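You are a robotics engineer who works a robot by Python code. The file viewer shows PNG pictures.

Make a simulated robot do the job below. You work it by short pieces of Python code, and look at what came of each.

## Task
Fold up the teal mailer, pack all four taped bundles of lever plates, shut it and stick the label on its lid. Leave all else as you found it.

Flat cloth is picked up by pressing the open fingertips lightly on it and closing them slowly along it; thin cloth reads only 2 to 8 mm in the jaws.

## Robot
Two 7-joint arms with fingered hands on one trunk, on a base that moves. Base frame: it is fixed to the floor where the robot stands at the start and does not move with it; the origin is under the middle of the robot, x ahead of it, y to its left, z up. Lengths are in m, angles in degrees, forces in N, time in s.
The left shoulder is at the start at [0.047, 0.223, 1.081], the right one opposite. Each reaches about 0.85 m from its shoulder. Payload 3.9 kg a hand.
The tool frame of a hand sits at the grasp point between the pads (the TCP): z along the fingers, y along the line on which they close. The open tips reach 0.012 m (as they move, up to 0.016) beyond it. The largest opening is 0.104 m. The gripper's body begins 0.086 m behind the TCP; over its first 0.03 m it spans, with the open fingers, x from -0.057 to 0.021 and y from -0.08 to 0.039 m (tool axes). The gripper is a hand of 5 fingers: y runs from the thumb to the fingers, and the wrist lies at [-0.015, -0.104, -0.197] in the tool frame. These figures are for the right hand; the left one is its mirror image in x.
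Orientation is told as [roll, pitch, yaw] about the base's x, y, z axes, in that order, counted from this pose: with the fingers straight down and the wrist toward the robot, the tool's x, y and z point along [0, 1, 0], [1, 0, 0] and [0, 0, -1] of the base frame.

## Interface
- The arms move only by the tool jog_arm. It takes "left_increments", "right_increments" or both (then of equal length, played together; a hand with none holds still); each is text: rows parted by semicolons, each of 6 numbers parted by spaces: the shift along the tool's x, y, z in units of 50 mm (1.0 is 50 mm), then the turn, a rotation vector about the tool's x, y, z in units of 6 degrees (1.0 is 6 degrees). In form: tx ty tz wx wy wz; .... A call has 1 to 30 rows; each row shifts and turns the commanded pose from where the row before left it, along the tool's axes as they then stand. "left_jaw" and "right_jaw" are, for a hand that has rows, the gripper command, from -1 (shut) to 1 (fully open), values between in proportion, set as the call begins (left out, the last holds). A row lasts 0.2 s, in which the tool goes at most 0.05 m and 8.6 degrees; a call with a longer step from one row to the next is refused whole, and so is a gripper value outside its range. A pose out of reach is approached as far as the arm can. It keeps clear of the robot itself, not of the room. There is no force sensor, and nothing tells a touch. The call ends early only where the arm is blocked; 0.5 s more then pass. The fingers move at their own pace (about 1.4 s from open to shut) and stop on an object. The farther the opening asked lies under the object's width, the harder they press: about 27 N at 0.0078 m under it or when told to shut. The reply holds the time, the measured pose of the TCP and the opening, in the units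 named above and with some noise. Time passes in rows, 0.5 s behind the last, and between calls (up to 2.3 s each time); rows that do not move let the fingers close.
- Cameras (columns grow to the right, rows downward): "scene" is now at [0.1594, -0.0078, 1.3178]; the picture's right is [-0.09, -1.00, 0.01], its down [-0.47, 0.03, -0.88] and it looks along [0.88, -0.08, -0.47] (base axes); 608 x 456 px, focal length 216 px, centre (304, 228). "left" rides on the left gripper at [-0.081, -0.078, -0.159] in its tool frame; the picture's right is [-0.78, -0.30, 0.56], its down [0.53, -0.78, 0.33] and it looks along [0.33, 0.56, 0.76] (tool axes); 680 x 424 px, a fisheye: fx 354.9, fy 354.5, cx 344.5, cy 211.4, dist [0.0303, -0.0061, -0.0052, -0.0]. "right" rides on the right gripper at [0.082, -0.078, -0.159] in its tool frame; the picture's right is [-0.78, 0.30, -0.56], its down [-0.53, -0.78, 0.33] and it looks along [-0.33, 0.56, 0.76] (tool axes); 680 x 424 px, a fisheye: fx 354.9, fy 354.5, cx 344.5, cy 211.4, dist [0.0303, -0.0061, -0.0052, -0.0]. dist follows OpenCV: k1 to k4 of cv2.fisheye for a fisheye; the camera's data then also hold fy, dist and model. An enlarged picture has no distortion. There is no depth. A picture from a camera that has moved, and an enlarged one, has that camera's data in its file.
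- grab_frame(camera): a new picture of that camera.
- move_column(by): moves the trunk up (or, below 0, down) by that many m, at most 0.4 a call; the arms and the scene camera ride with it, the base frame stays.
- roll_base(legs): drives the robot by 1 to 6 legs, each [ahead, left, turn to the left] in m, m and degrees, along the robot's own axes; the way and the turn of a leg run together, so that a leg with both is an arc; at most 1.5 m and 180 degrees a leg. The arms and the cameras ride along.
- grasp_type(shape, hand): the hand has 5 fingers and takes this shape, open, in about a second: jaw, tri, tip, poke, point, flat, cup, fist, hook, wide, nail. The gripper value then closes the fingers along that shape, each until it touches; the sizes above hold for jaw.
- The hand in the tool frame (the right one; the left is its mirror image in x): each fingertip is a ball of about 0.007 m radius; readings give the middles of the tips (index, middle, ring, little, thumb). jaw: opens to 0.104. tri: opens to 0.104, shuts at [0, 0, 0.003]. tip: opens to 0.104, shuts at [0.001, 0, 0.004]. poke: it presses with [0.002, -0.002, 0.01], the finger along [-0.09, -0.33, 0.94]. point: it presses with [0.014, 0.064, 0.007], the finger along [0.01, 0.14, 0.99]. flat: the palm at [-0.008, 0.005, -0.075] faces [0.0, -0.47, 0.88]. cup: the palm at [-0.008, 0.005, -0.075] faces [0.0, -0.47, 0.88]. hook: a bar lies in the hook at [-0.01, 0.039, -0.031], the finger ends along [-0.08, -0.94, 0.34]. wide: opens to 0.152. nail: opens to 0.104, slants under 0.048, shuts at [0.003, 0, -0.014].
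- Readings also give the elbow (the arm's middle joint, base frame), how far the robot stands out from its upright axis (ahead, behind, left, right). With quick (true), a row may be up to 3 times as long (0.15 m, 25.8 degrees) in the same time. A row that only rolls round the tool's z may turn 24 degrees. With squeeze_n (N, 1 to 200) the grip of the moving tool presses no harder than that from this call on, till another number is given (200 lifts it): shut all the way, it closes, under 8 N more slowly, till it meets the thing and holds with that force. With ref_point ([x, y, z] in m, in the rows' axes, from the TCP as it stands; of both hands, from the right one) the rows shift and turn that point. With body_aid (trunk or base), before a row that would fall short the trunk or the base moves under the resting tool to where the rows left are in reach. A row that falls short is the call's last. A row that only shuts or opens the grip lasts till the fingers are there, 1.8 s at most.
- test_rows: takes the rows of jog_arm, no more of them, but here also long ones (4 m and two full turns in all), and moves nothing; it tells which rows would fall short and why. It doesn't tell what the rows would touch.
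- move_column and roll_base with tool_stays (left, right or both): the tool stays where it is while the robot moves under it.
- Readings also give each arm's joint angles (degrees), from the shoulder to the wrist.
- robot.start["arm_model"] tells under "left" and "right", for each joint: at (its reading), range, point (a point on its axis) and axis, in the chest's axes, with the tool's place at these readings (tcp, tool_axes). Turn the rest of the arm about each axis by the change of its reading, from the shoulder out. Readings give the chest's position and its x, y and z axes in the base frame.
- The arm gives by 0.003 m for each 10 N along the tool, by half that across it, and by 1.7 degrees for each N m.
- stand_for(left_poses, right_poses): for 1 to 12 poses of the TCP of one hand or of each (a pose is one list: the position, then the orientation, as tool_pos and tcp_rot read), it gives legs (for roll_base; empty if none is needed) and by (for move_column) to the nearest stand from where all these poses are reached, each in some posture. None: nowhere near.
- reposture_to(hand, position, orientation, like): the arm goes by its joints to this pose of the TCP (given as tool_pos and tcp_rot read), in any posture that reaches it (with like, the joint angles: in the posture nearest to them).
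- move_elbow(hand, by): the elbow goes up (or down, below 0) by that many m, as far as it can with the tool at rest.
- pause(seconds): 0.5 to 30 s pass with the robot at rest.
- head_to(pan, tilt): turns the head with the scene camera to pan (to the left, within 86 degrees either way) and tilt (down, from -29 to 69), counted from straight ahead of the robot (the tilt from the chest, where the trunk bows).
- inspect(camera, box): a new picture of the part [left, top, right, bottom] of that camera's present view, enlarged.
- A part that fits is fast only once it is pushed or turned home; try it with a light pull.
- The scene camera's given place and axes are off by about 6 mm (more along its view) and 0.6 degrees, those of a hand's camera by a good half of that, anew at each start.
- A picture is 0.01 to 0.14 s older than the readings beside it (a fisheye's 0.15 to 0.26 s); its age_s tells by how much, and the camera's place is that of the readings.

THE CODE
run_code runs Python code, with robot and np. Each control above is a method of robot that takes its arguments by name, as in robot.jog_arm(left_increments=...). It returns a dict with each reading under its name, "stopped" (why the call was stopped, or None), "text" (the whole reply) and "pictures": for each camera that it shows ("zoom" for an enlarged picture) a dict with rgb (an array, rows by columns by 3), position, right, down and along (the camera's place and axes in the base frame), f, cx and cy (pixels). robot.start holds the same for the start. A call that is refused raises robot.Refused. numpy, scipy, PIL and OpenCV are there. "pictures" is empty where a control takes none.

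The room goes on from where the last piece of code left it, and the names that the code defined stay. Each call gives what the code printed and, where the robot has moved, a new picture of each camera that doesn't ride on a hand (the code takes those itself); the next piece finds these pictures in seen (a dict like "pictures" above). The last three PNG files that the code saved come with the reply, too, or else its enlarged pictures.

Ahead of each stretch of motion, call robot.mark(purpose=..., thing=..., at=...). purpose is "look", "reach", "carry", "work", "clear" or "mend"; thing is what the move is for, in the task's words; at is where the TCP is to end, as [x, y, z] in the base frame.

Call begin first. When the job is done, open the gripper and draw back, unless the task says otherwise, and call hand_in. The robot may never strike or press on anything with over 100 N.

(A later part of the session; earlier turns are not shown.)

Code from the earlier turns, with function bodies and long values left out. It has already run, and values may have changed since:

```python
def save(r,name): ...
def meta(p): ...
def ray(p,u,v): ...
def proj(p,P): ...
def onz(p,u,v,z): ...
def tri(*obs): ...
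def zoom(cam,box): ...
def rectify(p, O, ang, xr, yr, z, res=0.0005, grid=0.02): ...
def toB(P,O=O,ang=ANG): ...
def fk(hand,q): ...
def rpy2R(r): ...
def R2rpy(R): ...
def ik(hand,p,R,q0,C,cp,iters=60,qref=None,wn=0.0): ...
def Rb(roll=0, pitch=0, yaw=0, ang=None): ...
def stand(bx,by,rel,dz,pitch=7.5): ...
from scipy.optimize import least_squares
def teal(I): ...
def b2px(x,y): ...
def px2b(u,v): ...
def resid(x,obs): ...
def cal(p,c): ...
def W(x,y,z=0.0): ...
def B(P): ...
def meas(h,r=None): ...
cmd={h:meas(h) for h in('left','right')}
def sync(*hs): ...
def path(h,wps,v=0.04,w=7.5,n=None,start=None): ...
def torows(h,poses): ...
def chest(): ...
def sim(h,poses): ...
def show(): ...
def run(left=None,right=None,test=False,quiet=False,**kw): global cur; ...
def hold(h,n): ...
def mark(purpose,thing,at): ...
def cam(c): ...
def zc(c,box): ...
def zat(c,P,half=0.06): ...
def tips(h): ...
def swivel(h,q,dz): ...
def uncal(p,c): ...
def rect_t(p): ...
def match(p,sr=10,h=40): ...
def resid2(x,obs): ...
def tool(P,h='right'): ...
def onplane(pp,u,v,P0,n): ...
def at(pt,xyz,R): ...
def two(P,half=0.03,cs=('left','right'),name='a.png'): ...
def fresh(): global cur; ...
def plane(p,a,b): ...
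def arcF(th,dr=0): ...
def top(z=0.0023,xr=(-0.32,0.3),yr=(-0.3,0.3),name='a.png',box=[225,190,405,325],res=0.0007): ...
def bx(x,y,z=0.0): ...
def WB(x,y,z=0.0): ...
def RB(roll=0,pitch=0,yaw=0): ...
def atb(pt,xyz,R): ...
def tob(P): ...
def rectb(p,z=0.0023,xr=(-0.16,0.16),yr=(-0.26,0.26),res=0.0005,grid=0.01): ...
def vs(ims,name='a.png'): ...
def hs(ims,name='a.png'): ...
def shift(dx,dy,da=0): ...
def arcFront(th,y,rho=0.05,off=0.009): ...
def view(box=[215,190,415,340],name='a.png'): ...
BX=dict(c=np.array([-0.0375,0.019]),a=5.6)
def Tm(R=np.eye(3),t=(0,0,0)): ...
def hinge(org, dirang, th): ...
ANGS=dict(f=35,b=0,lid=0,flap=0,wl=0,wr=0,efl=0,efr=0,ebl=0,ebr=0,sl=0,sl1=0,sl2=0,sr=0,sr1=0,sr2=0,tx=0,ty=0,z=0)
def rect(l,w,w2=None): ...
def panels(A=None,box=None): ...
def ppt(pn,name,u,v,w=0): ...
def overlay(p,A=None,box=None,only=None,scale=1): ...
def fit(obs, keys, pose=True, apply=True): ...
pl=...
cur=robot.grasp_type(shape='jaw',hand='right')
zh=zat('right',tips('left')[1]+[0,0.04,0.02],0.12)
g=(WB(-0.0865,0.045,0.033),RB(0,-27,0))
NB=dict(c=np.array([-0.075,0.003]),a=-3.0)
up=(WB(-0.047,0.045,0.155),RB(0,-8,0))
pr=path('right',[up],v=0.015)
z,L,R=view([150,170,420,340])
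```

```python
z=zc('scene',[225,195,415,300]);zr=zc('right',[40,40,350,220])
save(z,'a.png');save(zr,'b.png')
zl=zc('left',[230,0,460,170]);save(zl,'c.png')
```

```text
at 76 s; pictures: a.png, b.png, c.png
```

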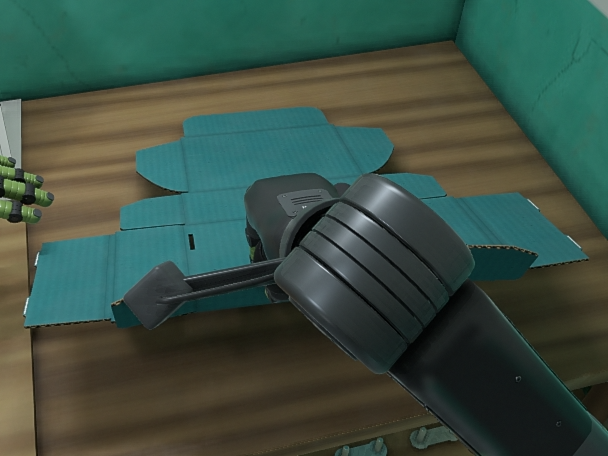

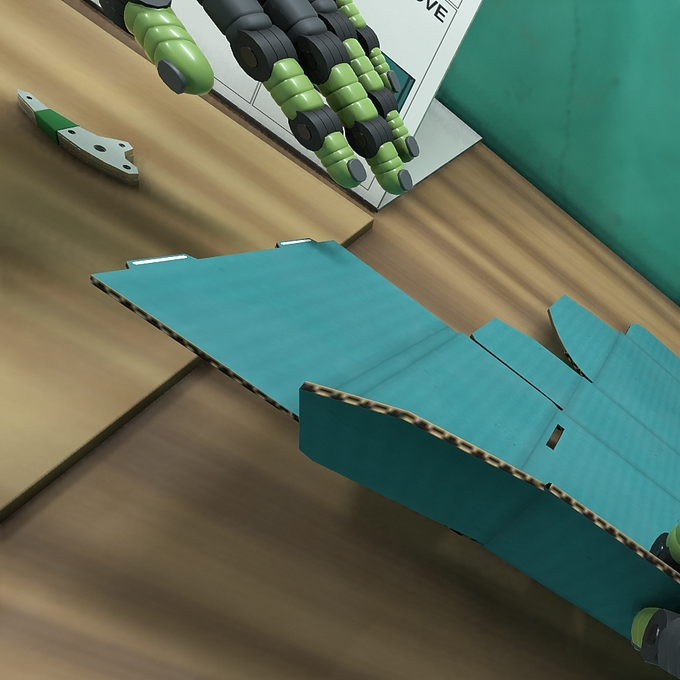

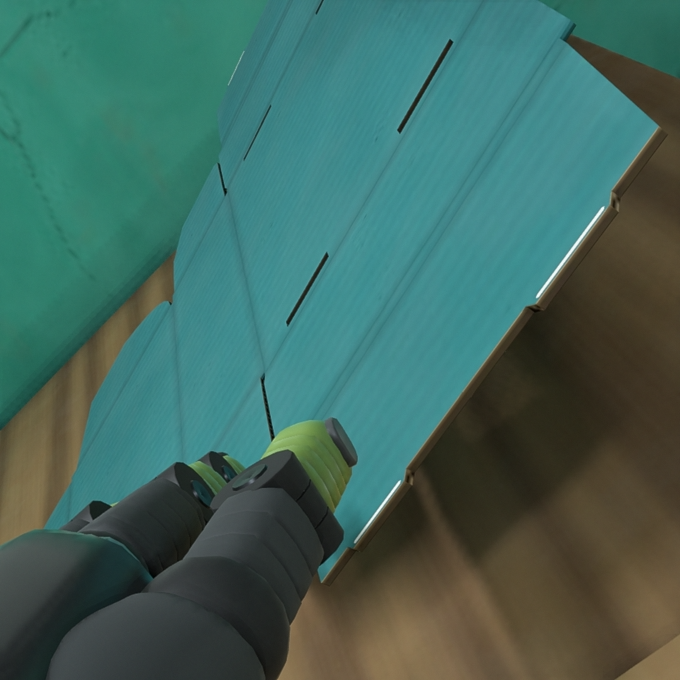

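```python
ANGS.update(z=0.1,ty=17,b=3,lid=2,flap=0)
def fit2(obs,keys):
    sc={k:(0.001 if k=='z' else 1) for k in keys}
    def unpack(x):
        A=dict(ANGS);A.update({k:v*sc[k] for k,v in zip(keys,x[3:])});return A,dict(c=BX['c']+x[:2]*0.001,a=BX['a']+x[2])
    x0=np.r_[0,0,0,[ANGS[k]/sc[k] for k in keys]]
    def f(x):
        A,b=unpack(x);pn=panels(A,b);r=[]
        for p,u,v,k,a,bb in obs:
            o,d=ray(p,u,v);r+=list(np.cross(d,ppt(pn,k,a,bb)-o)*1000)
        return np.r_[r,(x-x0)*0.005]
    s=least_squares(f,x0);A,b=unpack(s.x)
    print('shift',s.x[:3].round(1),{k:round(float(A[k]),3) for k in keys},'res',np.linalg.norm(s.fun[:3*len(obs)].reshape(-1,3),axis=1).round(1));ANGS.update(A);BX.update(b)
fit2([(z,191.5,241.5,'base',0.036,0.1005),(z,24,327,'sl2',0.0625,0.063),(z,43,243,'sl2',0.0625,-0.063),(z,588,259,'sr2',0.0625,-0.063),(z,136,151,'wl',0.055,-0.108),(z,120,208,'ebl',0.0635,-0.046),(z,384,129,'wr',0.055,0.108),
(zr,555.5,437,'base',0.036,0.1005),(zr,90,276,'sl2',0.0625,0.063),(zr,335,241,'sl2',0.0625,-0.063),(zr,565,295,'wl',0.055,-0.108),(zr,494,319,'ebl',0.0635,-0.046),(zr,551,484,'f',0.0645,-0.1045),
(zl,307,289,'base',0.036,0.1005),(zl,425,86,'base',-0.036,0.1005),(zl,258,132,'base',0.036,-0.1005),(zl,659,127,'sl2',0.0625,0.063),(zl,318,570,'sl2',0.0625,-0.063)],['z','ty','tx','b','lid','f','sl'])
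pn=panels()
for n_,a_ in [('back crease',('b',0,0.1)),('lid crease',('b',0.0645,0.1)),('ear tip',('ebl',0.0635,-0.03)),('wing',('wl',0.04,-0.035)),('flap end',('flap',0.0595,0)),('side back corner',('sl2',0.0625,-0.063)),('front crease',('f',0,0))]: print(n_,B(ppt(pn,*a_)))
vs([overlay(z,scale=1.5)])
```

```text
shift [21.4  0.2 -1.5] {'z': 0.093, 'ty': 18.637, 'tx': 0.949, 'b': 2.088, 'lid': 0.805, 'f': 61.377, 'sl': 0.57} res [2.  1.3 1.2 2.4 1.1 1.5 2.3 1.2 0.6 1.  1.4 1.6 0.9 0.6 0.7 1.6 1.  2.9]
back crease [0.0195 0.0977 0.0745]
lid crease [0.0812 0.0928 0.0561]
ear tip [0.0539 0.1632 0.067 ]
wing [0.1179 0.127  0.0472]
flap end [ 0.2574 -0.0217  0.0023]
side back corner [0.0267 0.2391 0.0798]
front crease [-0.1183  0.0084  0.1167]
at 76 s; pictures: a.png
```

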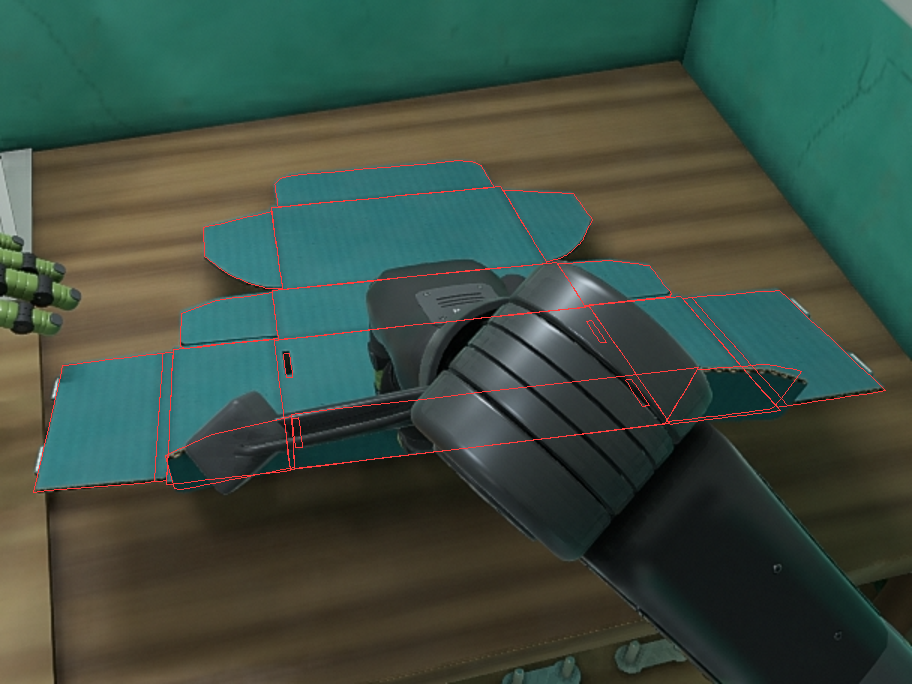

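```python
BX.update(c=np.array([-0.098,0.0]),a=0.0)
TH=np.array([-0.0434,0.0542,-0.0451]);LC=np.array([-0.081,-0.078,-0.159]);WRI=np.array([0.015,-0.104,-0.197])
Rl=RB(-20,0,-87)
wl=[atb(TH,(0.112,0.245,0.04),RB(-17,0,-88)),atb(TH,(0.108,0.2,0.029),Rl),atb(TH,(0.107,0.125,0.028),Rl)]
pl=path('left',wl,v=[0.02,0.02,0.018])
pr=path('right',[(W(-0.152,0.042,0.143),Rb(0,-12,1.0))],v=0.012)
for p_,R_ in wl: print('cam',B(p_+R_@LC),'wrist',B(p_+R_@WRI),'mid',B(p_+R_@np.array(cur['left_fingertips'][1])))
print(cur['left_fingertips'])
run(pl,pr,test=True)
```

```text
cam [-0.0282  0.4034  0.1107] wrist [0.0668 0.4426 0.1384] mid [0.0704 0.1901 0.03  ]
cam [-0.0345  0.3612  0.0916] wrist [0.06   0.4033 0.1167] mid [0.0672 0.1456 0.0216]
cam [-0.0355  0.2862  0.0906] wrist [0.059  0.3283 0.1157] mid [0.0662 0.0706 0.0206]
[[-0.0113, 0.0976, -0.0252], [0.0112, 0.1057, -0.0195], [0.0328, 0.0981, -0.0239], [0.055, 0.0748, -0.0359], [-0.0392, 0.0569, -0.0473]]
left n 14 end q [ 50.  12. -39.  40.  94. -67. -86.] maxerr 0.0001 q6min -85.0 elbow Y min 0.414 z min 0.182
right n 14 end q [  25.   19.  -41.  140.   -1. -106.   40.] maxerr 0.0001 q6min -111.0 elbow Y min -0.166 z min 0.101
every row is in reach
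left fingertips at the last pose, as now bent (base frame): [[0.769, 0.137, 0.821], [0.793, 0.134, 0.818], [0.811, 0.15, 0.82], [0.824, 0.181, 0.823], [0.727, 0.17, 0.829]]
right fingertips at the last pose, as now bent (base frame): [[0.598, 0.058, 0.942], [0.603, 0.041, 0.943], [0.606, 0.025, 0.947], [0.607, 0.01, 0.958], [0.587, 0.049, 0.941]]
at 76 s; pictures: scene
```

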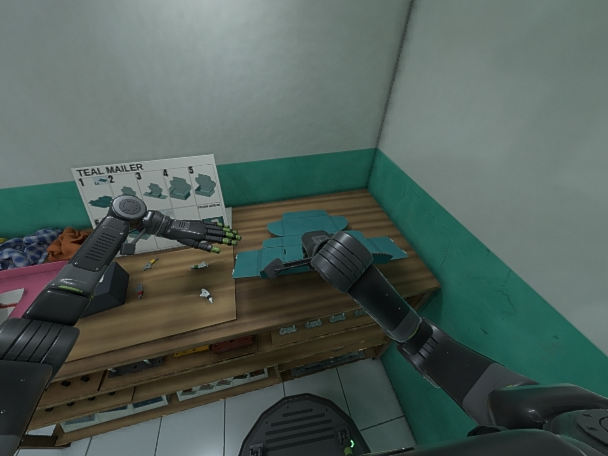

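```python
TH=np.array([-0.0392,0.0569,-0.0473])
wl=[atb(TH,(0.116,0.245,0.037),RB(-17,0,-88)),atb(TH,(0.113,0.205,0.025),Rl),atb(TH,(0.112,0.12,0.024),Rl)]
pl=path('left',wl,v=[0.02,0.02,0.018])
mark('reach','teal mailer back wall',pl[-1][0])
run(pl,pr)
print([tob(t) for t in tips('left')])
z,L,R=view([200,190,410,330])
```

```text
left B [ 0.0474  0.1562 -0.0451] err mm [-2.8 -3.  -4.5] deg 0.3 w 0.0002 q [49.8, 10.8, -38.6, 39.1, 93.4, -65.9, -86.7] elb [-0.23  0.41  0.18]
right B [-0.1508  0.0413  0.1435] err mm [ 1.2 -0.7  0.5] deg 0.3 w 0.0009 q [24.6, 18.5, -40.7, 140.6, -1.0, -106.5, 39.3] elb [-0.39 -0.16  0.1 ]
[array([0.1388, 0.0725, 0.0118]), array([0.1617, 0.064 , 0.0089]), array([0.1829, 0.0737, 0.0102]), array([0.2038, 0.1007, 0.0133]), array([0.1088, 0.1169, 0.0192])]
at 80 s; pictures: scene, a.png, b.png
```

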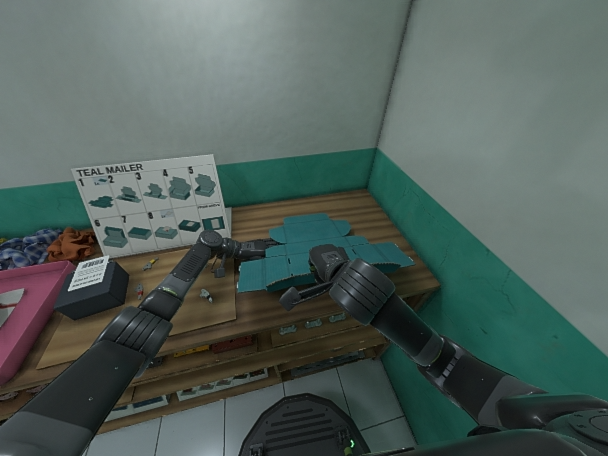

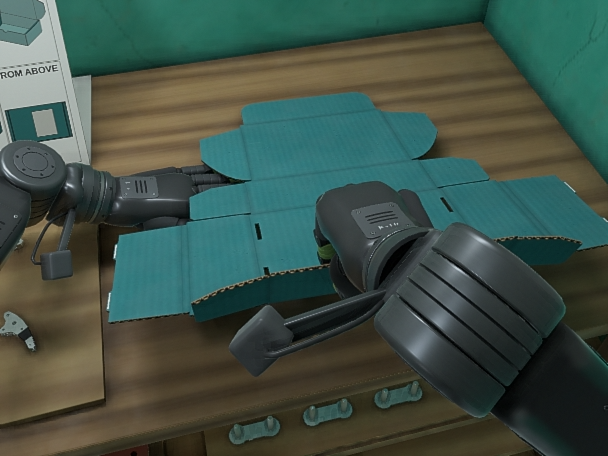

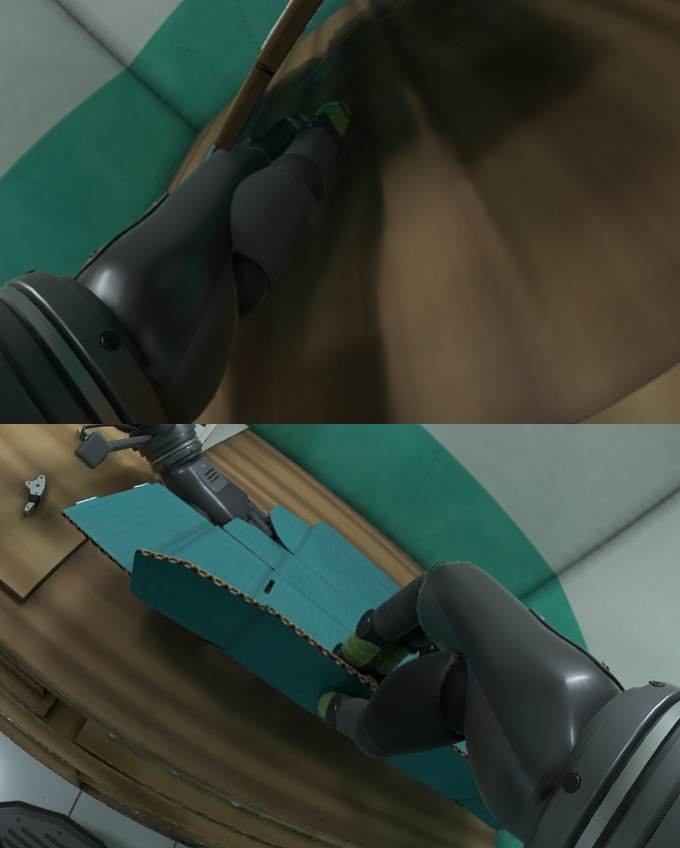

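```python
sync('left')
mark('carry','teal mailer',WB(-0.059,0.042,0.008))
pr=path('right',[(W(-0.172,0.042,0.085),Rb(0,-19,1.0)),(W(-0.188,0.042,0.034),Rb(0,-27,1.0))],v=0.018)
run(None,pr,quiet=True)
pr=path('right',[(WB(-0.072,0.042,0.026),RB(0,-12,0)),(WB(-0.059,0.042,0.014),RB(0,1,0))],v=0.01)
run(None,pr,right_jaw=-0.33)
print(cur['right_fingertips']);print([tob(t) for t in tips('right')])
z,L,R=view([200,190,410,330])
```

```text
left B [ 0.0464  0.1564 -0.0453] err mm [-1.   0.2 -0.2] deg 0.4 w 0.0958 q [49.8, 10.8, -38.6, 39.0, 93.4, -66.0, -86.6] elb [-0.23  0.41  0.18]
right B [-0.1563  0.043   0.0163] err mm [0.7 1.  2.3] deg 0.5 w 0.0402 q [16.7, 22.8, -43.8, 125.7, 2.7, -92.4, 44.4] elb [-0.44 -0.18  0.09]
[[0.0051, 0.0257, 0.0037], [-0.0109, 0.0238, 0.0024], [-0.0275, 0.0252, -0.0001], [-0.0417, 0.0272, -0.0122], [0.0004, -0.0283, 0.0034]]
[array([-0.0326,  0.0482,  0.0123]), array([-0.0345,  0.0322,  0.0136]), array([-0.033 ,  0.0156,  0.016 ]), array([-0.0308,  0.0013,  0.0281]), array([-0.0866,  0.0433,  0.0132])]
at 85 s; pictures: scene, a.png, b.png
```

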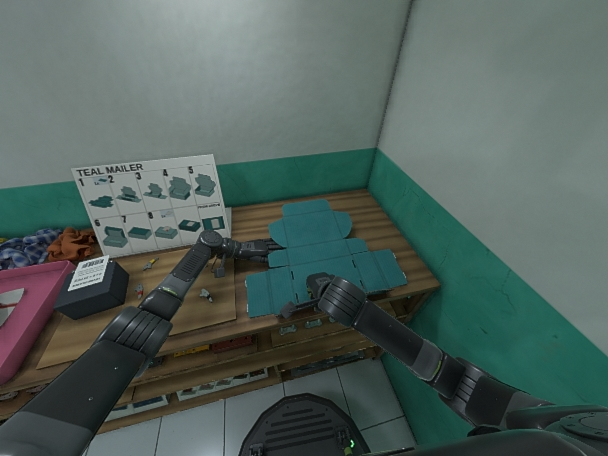

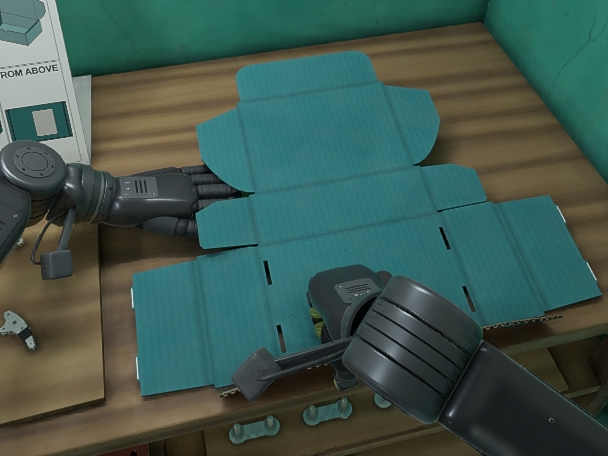

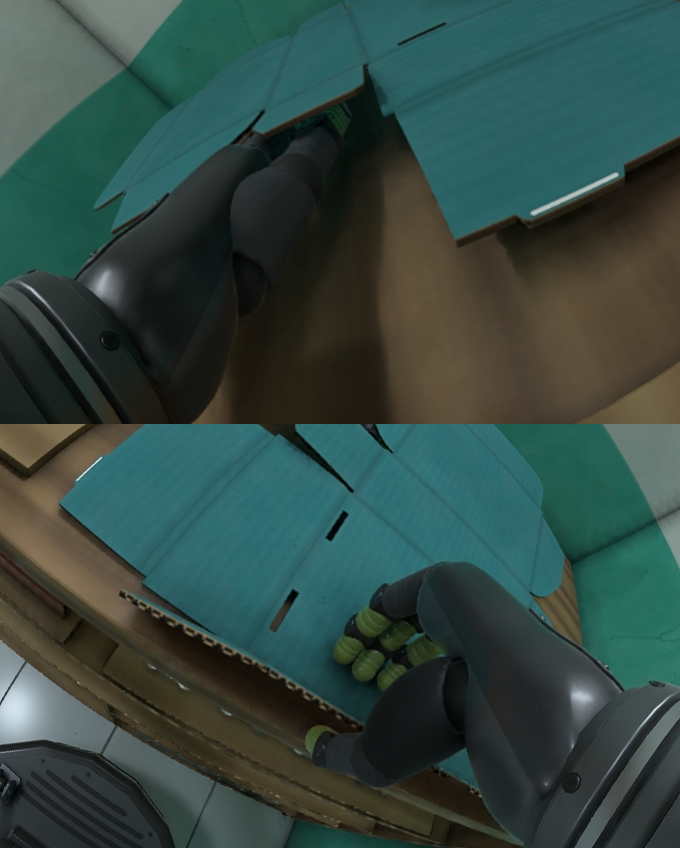

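```python
mark('work','teal mailer back wall',atb(TH,(0.11,0.088,0.026),Rl)[0])
pr=path('right',[(WB(-0.058,0.042,0.0035),RB(0,2,0))],n=3)
pl=hold('left',2)+path('left',[atb(TH,(0.11,0.086,0.024),Rl)],v=0.012)
run(pl,pr)
print([tob(t) for t in tips('right')],[tob(t) for t in tips('left')])
z,L,R=view([200,170,410,330])
```

```text
left B [ 0.0449  0.1276 -0.0383] err mm [-3.2  2.4  2.3] deg 0.3 w 0.0958 q [51.4, 7.2, -39.1, 36.5, 92.2, -64.7, -85.4] elb [-0.22  0.39  0.18]
right B [-0.1571  0.0429  0.0153] err mm [-1.1  0.9 11.8] deg 1.3 w 0.034 q [16.6, 22.9, -43.6, 125.1, 3.0, -91.8, 44.2] elb [-0.44 -0.18  0.09]
[array([-0.0385,  0.0489,  0.0126]), array([-0.0353,  0.0321,  0.0126]), array([-0.0344,  0.0155,  0.0149]), array([-0.0323, -0.0004,  0.0266]), array([-0.0838,  0.0425,  0.0125])] [array([0.1363, 0.0453, 0.0189]), array([0.1599, 0.0357, 0.0159]), array([0.1811, 0.0454, 0.017 ]), array([0.2021, 0.0724, 0.0197]), array([0.1071, 0.0885, 0.0265])]
at 86 s; pictures: scene, a.png, b.png
```

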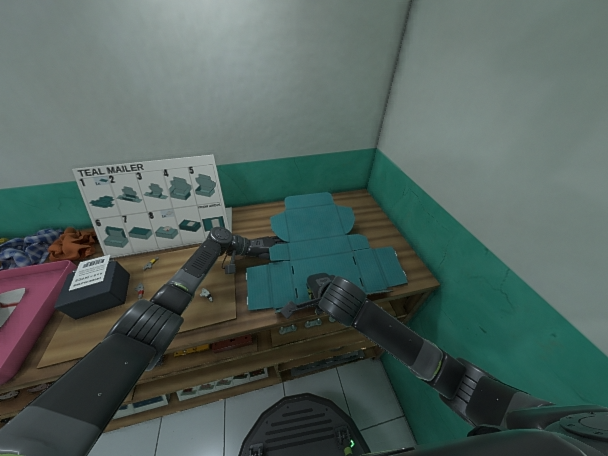

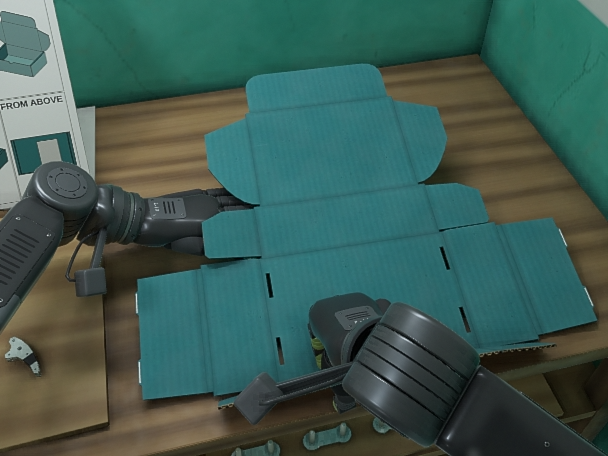

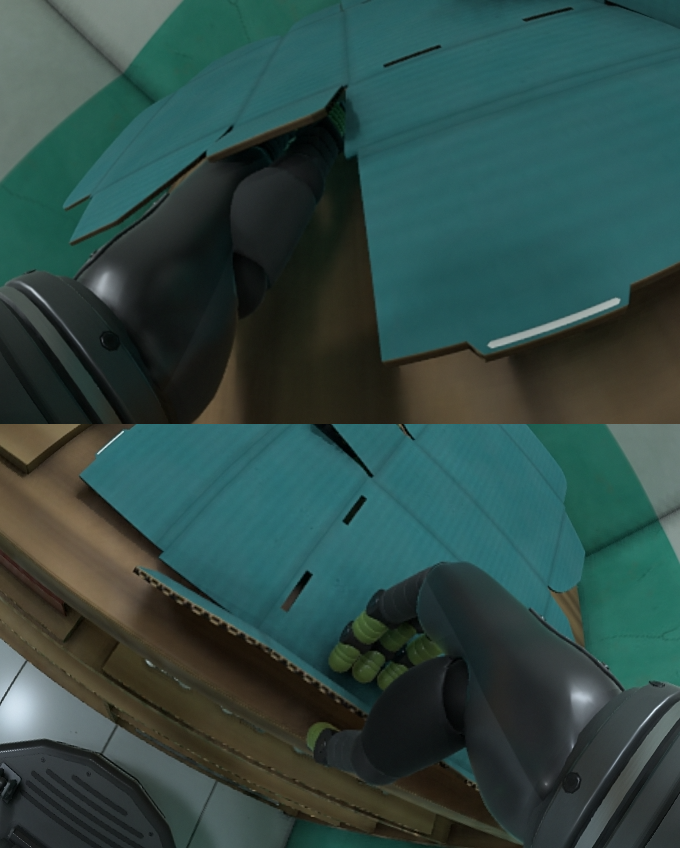

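```python
ANGS.update(z=0.014,ty=-12,tx=0,b=10,lid=0,f=61,sl=0,efl=-4)
fit2([(z,270,285,'base',0.036,0.1005),(z,280,351,'base',-0.036,0.1005),(z,445.5,258,'base',0.036,-0.1005),(z,464.5,319.5,'base',-0.036,-0.1005),(z,144,400,'sl2',0.0625,0.063),(z,597,320,'sr2',0.0625,-0.063),(z,205,135,'wl',0.055,-0.108),(z,437,107,'wr',0.055,0.108),(z,365,64,'flap',0.0595,-0.074),
(L,412,56,'base',0.036,0.1005),(L,548,14,'base',-0.036,0.1005),(L,383,361,'sl2',0.0625,-0.063),(R,354,510-424,'base',0.036,0.1005),(R,297,591-424,'base',-0.036,0.1005),(R,81,477-424,'sl2',0.0625,0.063),(R,135,569-424,'efl',0.0635,0.046),(L,64,208,'flap',0.045,0.091)],['z','ty','tx','b','lid','f'])
print(BX,[tob(t) for t in tips('right')])
vs([overlay(z,scale=1.5)]);vs([overlay(L),overlay(R)],'b.png')
```

```text
shift [ 15.  -14.3  -3.4] {'z': 0.017, 'ty': -12.841, 'tx': -0.331, 'b': 6.055, 'lid': -3.559, 'f': 65.472} res [0.8 1.  1.5 0.5 1.6 2.9 0.9 0.5 0.7 1.1 2.5 3.8 2.7 2.6 3.  0.9 0.6]
{'c': array([-0.083 , -0.0143]), 'a': np.float64(-3.398453702906134)} [array([-0.0571,  0.0599,  0.0126]), array([-0.053 ,  0.0433,  0.0126]), array([-0.0511,  0.0268,  0.0149]), array([-0.0481,  0.0111,  0.0266]), array([-0.102 ,  0.0509,  0.0125])]
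at 86 s; pictures: a.png, b.png
```

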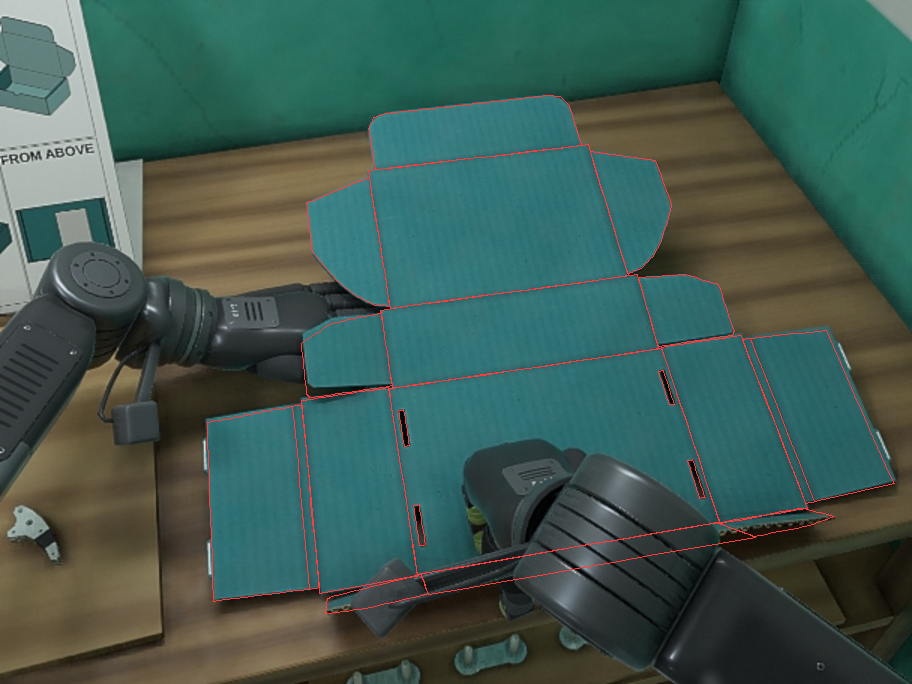

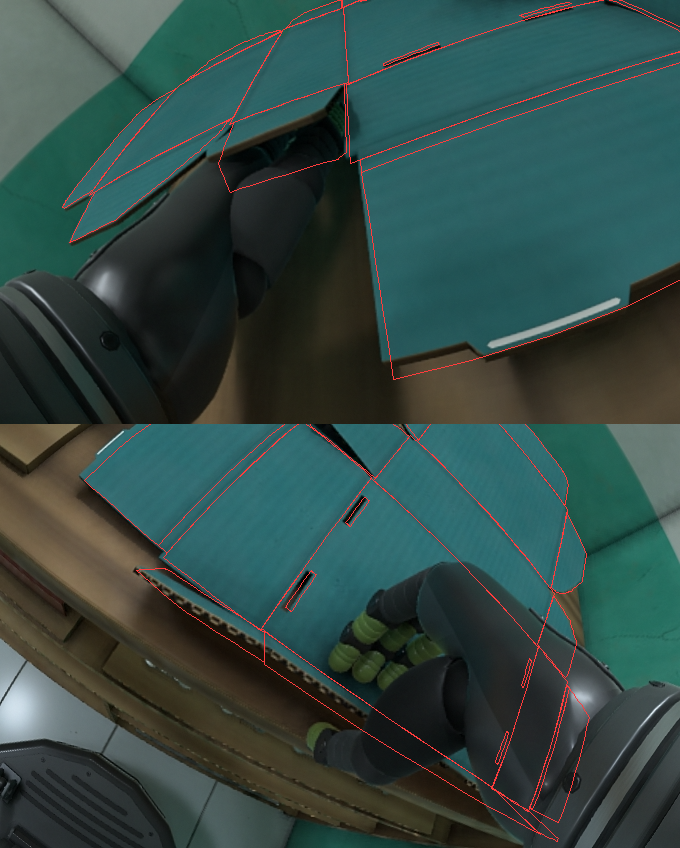

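```python
shift(-0.0015,0)
mark('work','teal mailer back wall',WB(-0.067,0.045,0.004))
Rl=RB(-19,0,-80)
pr=[(WB(*p_),RB(0,a_,0)) for p_,a_ in[((-0.076,0.052,0.022),1),((-0.072,0.05,0.03),1),((-0.068,0.048,0.03),1),((-0.066,0.047,0.02),1),((-0.066,0.047,0.011),1),((-0.066,0.047,0.004),1),((-0.066,0.047,0.003),1)]]
pl=hold('left',3)+path('left',[atb(TH,(0.108,0.088,0.024),Rl)],n=4)
run(pl,pr,test=True)
run(pl,pr,right_jaw=0.38)
print([tob(t) for t in tips('right')],[tob(t) for t in tips('left')])
z,L,R=view([200,150,420,330])
ANGS.update(z=0,ty=0,tx=0,b=42,lid=-3,f=61)
vs([overlay(z,scale=1.5)]);vs([overlay(L),overlay(R)],'b.png')
```

```text
left n 7 end q [ 56.   2. -39.  24.  92. -63. -87.] maxerr 0.0002 q6min -65.0 elbow Y min 0.356 z min 0.190
right n 7 end q [ 17.  22. -43. 122.   1. -91.  46.] maxerr 0.0002 q6min -97.0 elbow Y min -0.179 z min 0.089
every row is in reach
left fingertips at the last pose, as now bent (base frame): [[0.801, 0.094, 0.817], [0.827, 0.092, 0.813], [0.844, 0.109, 0.814], [0.855, 0.141, 0.816], [0.759, 0.125, 0.827]]
right fingertips at the last pose, as now bent (base frame): [[0.619, 0.056, 0.802], [0.625, 0.04, 0.802], [0.63, 0.024, 0.805], [0.635, 0.009, 0.817], [0.575, 0.04, 0.802]]
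left B [ 0.0578  0.1123 -0.0398] err mm [-2.   2.9  1.4] deg 0.5 w 0.0958 q [54.6, 3.5, -38.8, 28.7, 91.7, -62.8, -84.5] elb [-0.21  0.37  0.2 ]
right B [-0.1449  0.0381  0.0174] err mm [ 2.7  1.5 14.4] deg 3.0 w 0.0667 q [16.0, 22.1, -43.1, 124.5, -1.1, -91.2, 46.3] elb [-0.44 -0.18  0.09]
[array([-0.0203,  0.0538,  0.016 ]), array([-0.0264,  0.0377,  0.0143]), array([-0.0195,  0.0211,  0.0192]), array([-0.0197,  0.0052,  0.0313]), array([-0.1073,  0.049 ,  0.0133])] [array([0.1396, 0.0518, 0.0149]), array([0.1645, 0.045 , 0.0123]), array([0.1844, 0.0571, 0.0126]), array([0.2021, 0.0864, 0.015 ]), array([0.1051, 0.0914, 0.026 ])]
at 88 s; pictures: scene, a.png, b.png
```

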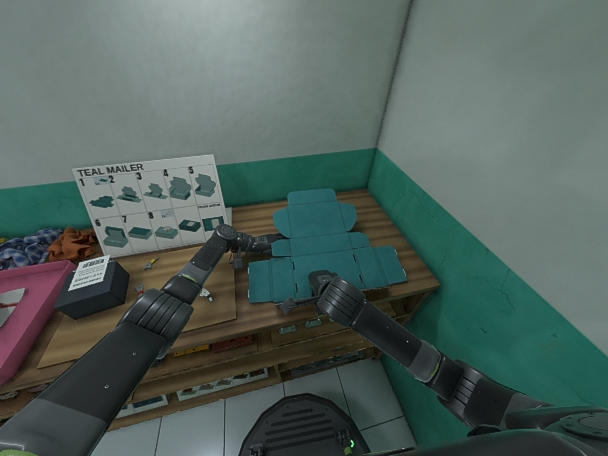

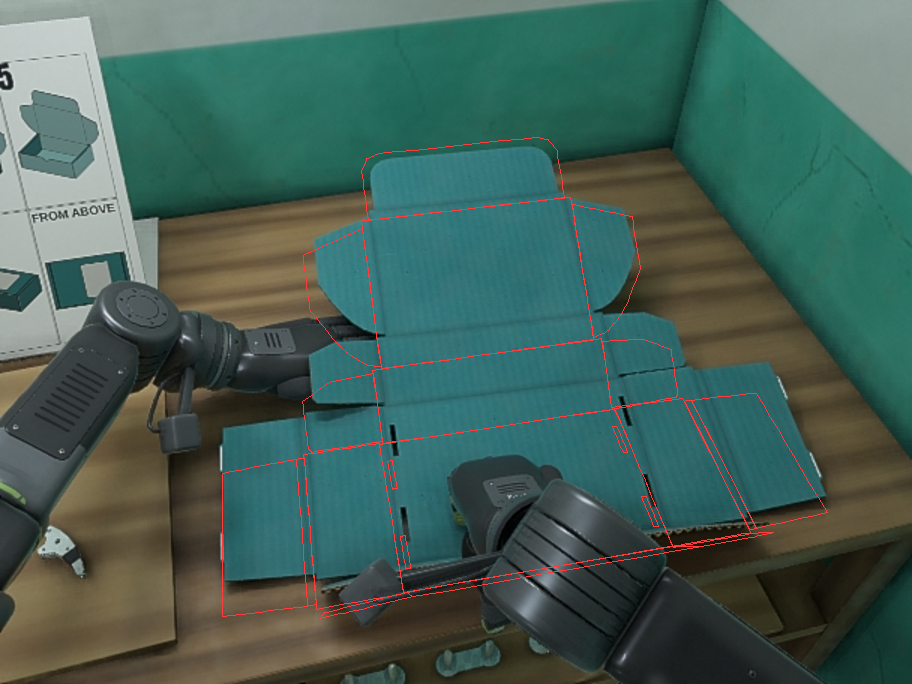

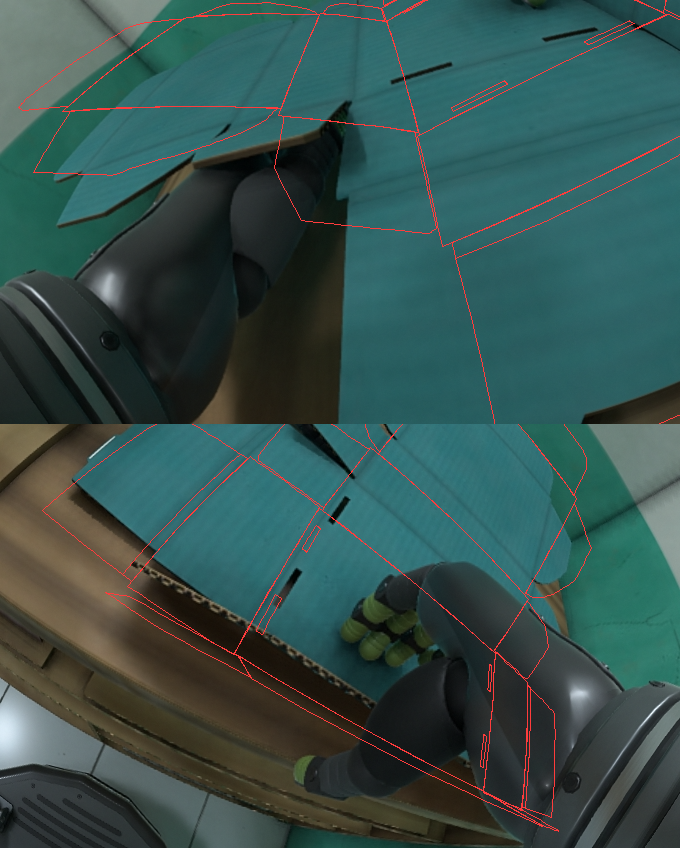

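```python
ANGS.update(z=0.015,ty=-12,b=12,ebl=15)
k_=1/1.5
fit2([(z,393.5*k_,440*k_,'base',0.036,0.1005),(z,404.5*k_,523*k_,'base',-0.036,0.1005),(z,625*k_,410*k_,'base',0.036,-0.1005),(z,647*k_,487*k_,'base',-0.036,-0.1005),(z,226*k_,581*k_,'sl2',0.0625,0.063),(z,825*k_,496*k_,'sr2',0.0625,-0.063),(z,313*k_,240*k_,'wl',0.055,-0.108),(z,631*k_,215*k_,'wr',0.055,0.108),(z,536*k_,147*k_,'flap',0.0595,-0.074),
(L,422,73,'base',0.036,0.1005),(L,570,34,'base',-0.036,0.1005),(R,339,509-424,'base',0.036,0.1005),(R,289,589-424,'base',-0.036,0.1005),(R,72,480-424,'sl2',0.0625,0.063),(R,133,564-424,'efl',0.0635,0.046),(L,55,180,'flap',0.045,0.091),(L,350,103,'ebl',0.0625,-0.003)],['z','ty','tx','b','lid','f','ebl'])
print(BX,[tob(t) for t in tips('right')],[tob(t) for t in tips('left')])
pn=panels();print('back crease',tob(ppt(pn,'b',0,0.1)),'front',tob(ppt(pn,'f',0,0)))
a=zat('left',tips('left')[4],0.06);vs([overlay(z,scale=1.5)]);save(a,'b.png')
```

```text
shift [16.1 -4.6 -1.9] {'z': 0.015, 'ty': -9.091, 'tx': -0.258, 'b': 33.312, 'lid': -28.673, 'f': 61.391, 'ebl': 29.073} res [1.  0.  2.5 3.  1.8 2.4 1.2 6.7 4.8 1.9 1.8 1.9 3.1 2.2 0.5 2.4 0.5]
{'c': array([-0.0684, -0.0188]), 'a': np.float64(-5.3059008982191465)} [array([-0.0385,  0.0562,  0.016 ]), array([-0.044 ,  0.0399,  0.0143]), array([-0.0366,  0.0235,  0.0192]), array([-0.0363,  0.0077,  0.0313]), array([-0.1253,  0.0486,  0.0133])] [array([0.1214, 0.0596, 0.0149]), array([0.1465, 0.0535, 0.0123]), array([0.166 , 0.0663, 0.0126]), array([0.1827, 0.0962, 0.015 ]), array([0.0856, 0.098 , 0.026 ])]
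back crease [0.0677 0.1    0.0273] front [-0.0676  0.      0.0061]
at 88 s; pictures: a.png, b.png
```

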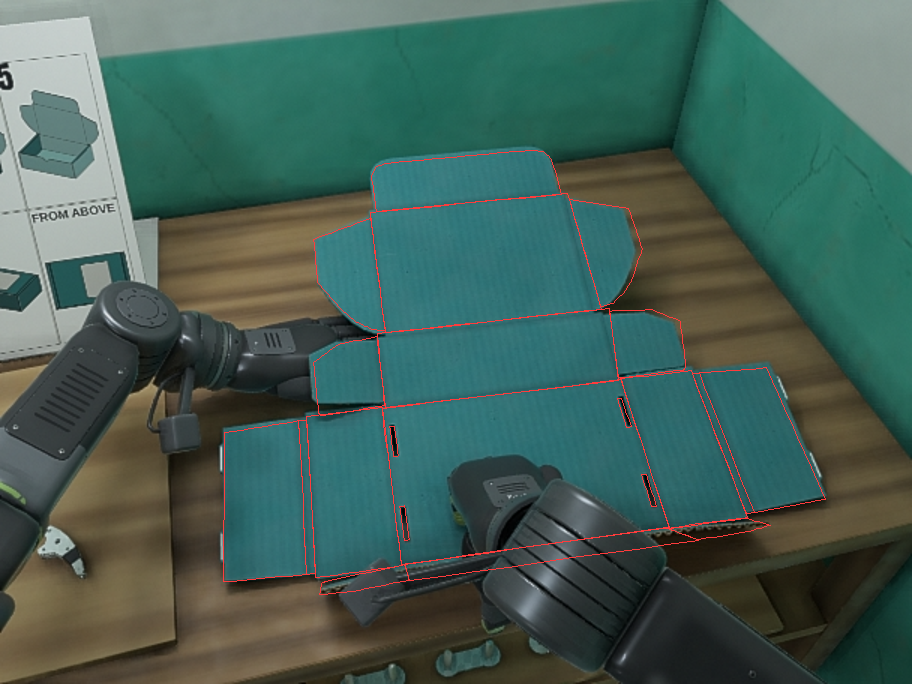

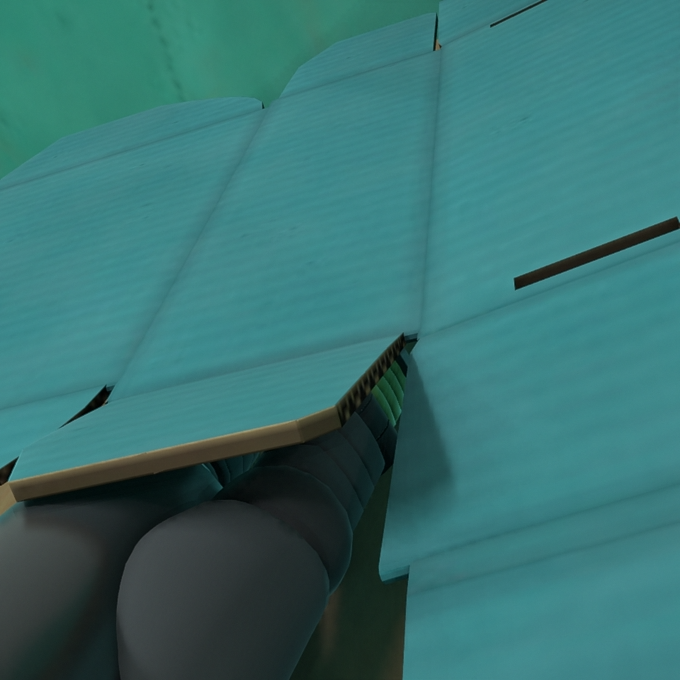

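```python
shift(-0.002,0)
def arcBack(th,y,rho=0.047,off=0.009):
    t=np.radians(th);return (0.0685+rho*np.cos(t)+off*np.sin(t),y,0.001+rho*np.sin(t)-off*np.cos(t))
mark('work','teal mailer back wall',atb(TH,(0.108,0.09,0.025),RB(-17,-8,-74))[0])
pl=path('left',[atb(TH,(0.109,0.09,0.024),RB(-17,-8,-74))],v=0.009)
run(pl,None,test=True)
for p_,R_ in pl[-1:]: print('cam',tob(p_+R_@LC),[tob(p_+R_@np.array(t)) for t in cur['left_fingertips']])
```

```text
left n 4 end q [ 52.   5. -40.  37.  88. -53. -79.] maxerr 0.0002 q6min -61.0 elbow Y min 0.362 z min 0.187
every row is in reach
left fingertips at the last pose, as now bent (base frame): [[0.824, 0.099, 0.818], [0.85, 0.099, 0.818], [0.865, 0.117, 0.821], [0.872, 0.15, 0.826], [0.778, 0.124, 0.826]]
cam [0.0168 0.2322 0.0849] [array([0.1484, 0.0562, 0.0156]), array([0.1742, 0.0529, 0.0156]), array([0.192 , 0.0676, 0.0183]), array([0.2051, 0.099 , 0.0234]), array([0.1078, 0.0902, 0.0241])]
at 88 s; pictures: scene
```

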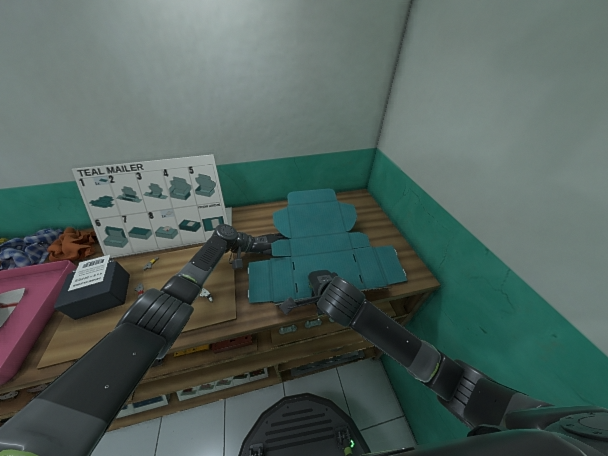

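```python
run(pl,None)
print([tob(t) for t in tips('right')],[tob(t) for t in tips('left')])
z,L,R=view([200,150,420,330])
ANGS.update(z=0,ty=0,tx=0,b=42,lid=-3,f=61,ebl=30)
vs([overlay(z,scale=1.5)]);vs([overlay(L),overlay(R)],'b.png')
```

```text
left B [ 0.0777  0.1108 -0.0365] err mm [-1.6  2.9  0.5] deg 0.4 w 0.0002 q [50.6, 6.4, -40.1, 40.5, 86.6, -53.2, -76.9] elb [-0.22  0.39  0.18]
right B [-0.1458  0.0362  0.0173] err mm [ 1.8 -0.4 14.3] deg 2.8 w 0.0729 q [15.9, 22.1, -43.1, 124.6, -1.2, -91.2, 46.5] elb [-0.44 -0.18  0.09]
[array([-0.0356,  0.0548,  0.0144]), array([-0.0359,  0.0382,  0.0149]), array([-0.0354,  0.0214,  0.0189]), array([-0.0352,  0.0055,  0.031 ]), array([-0.1241,  0.0467,  0.0133])] [array([0.1477, 0.0581, 0.0157]), array([0.1729, 0.0559, 0.0162]), array([0.1907, 0.0708, 0.0189]), array([0.2036, 0.1022, 0.0239]), array([0.1063, 0.0929, 0.0247])]
at 90 s; pictures: scene, a.png, b.png
```

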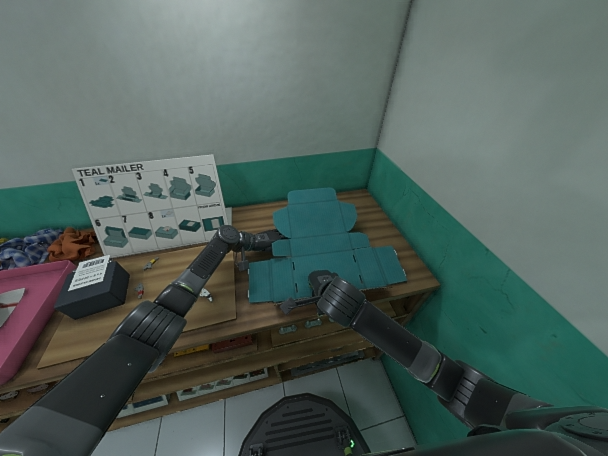

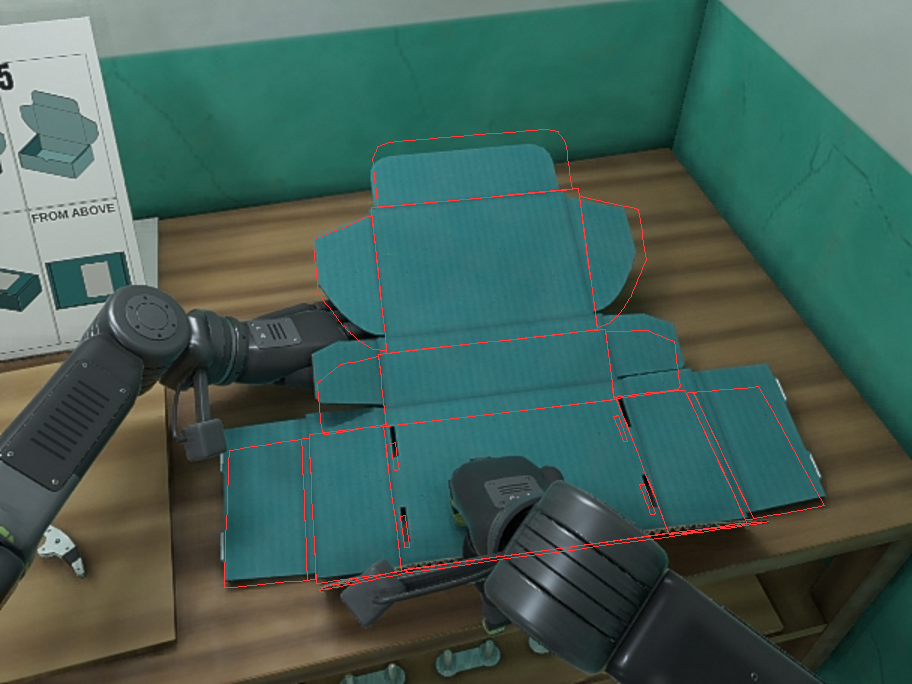

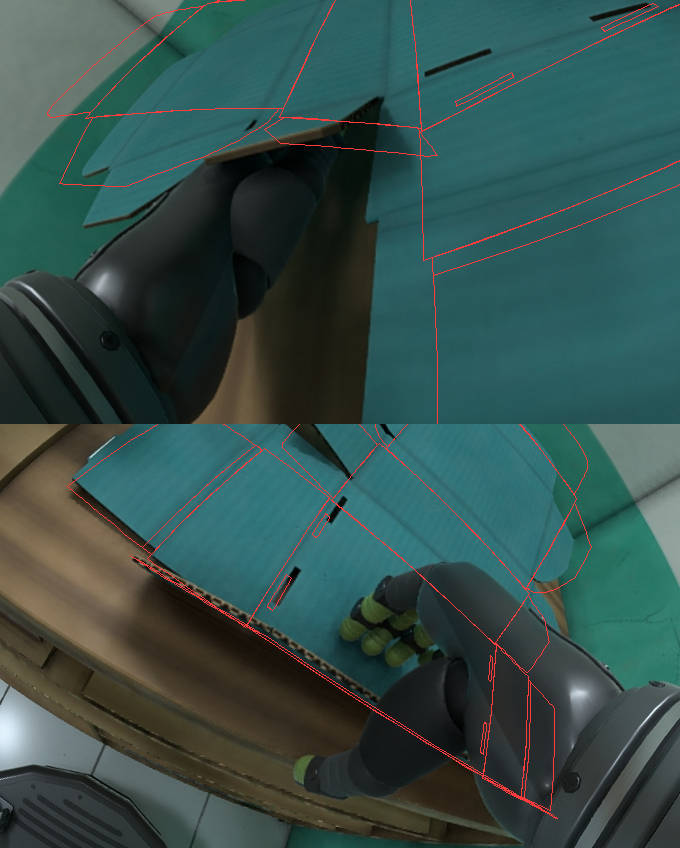

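```python
za=zc('left',[200,0,680,260]);zb=zc('right',[230,130,470,400]);zs_=zc('scene',[235,215,325,283])
save(za,'a.png');save(zb,'b.png');save(zs_,'c.png')
print(cur['text'][-700:])
```

```text
458, 0.8193]
right_tcp_rot: [0.4, -1.8, 12.0]
right_gripper_width: 0.0729
right_shape: jaw
right_fingertips: [[0.0059, 0.0446, 0.0043], [-0.0107, 0.0439, 0.0037], [-0.0275, 0.044, -0.0004], [-0.0433, 0.0442, -0.0126], [0.0003, -0.044, 0.0026]]
right_joint angles: [15.9, 22.1, -43.1, 124.6, -1.2, -91.2, 46.5]
right_elbow: [0.3757, -0.2434, 0.8916]
left joints allow a turn about the tool's z of: [10.0, -120.0]
trunk travel left (down, up): [-0.302, 0.089]
robot x, y, heading: [0.2053, 0.0643, 10.9]
stands out: [0.676, 0.367, 0.323, 0.408]
chest position: [0.1864, 0.0631, 1.189]
chest axes: [[0.9826, 0.1837, -0.0291], [-0.1837, 0.983, 0.0], [0.0286, 0.0054, 0.9996]]
head pan, tilt: [-8.0, 42.1]
at 90 s; pictures: a.png, b.png, c.png
```

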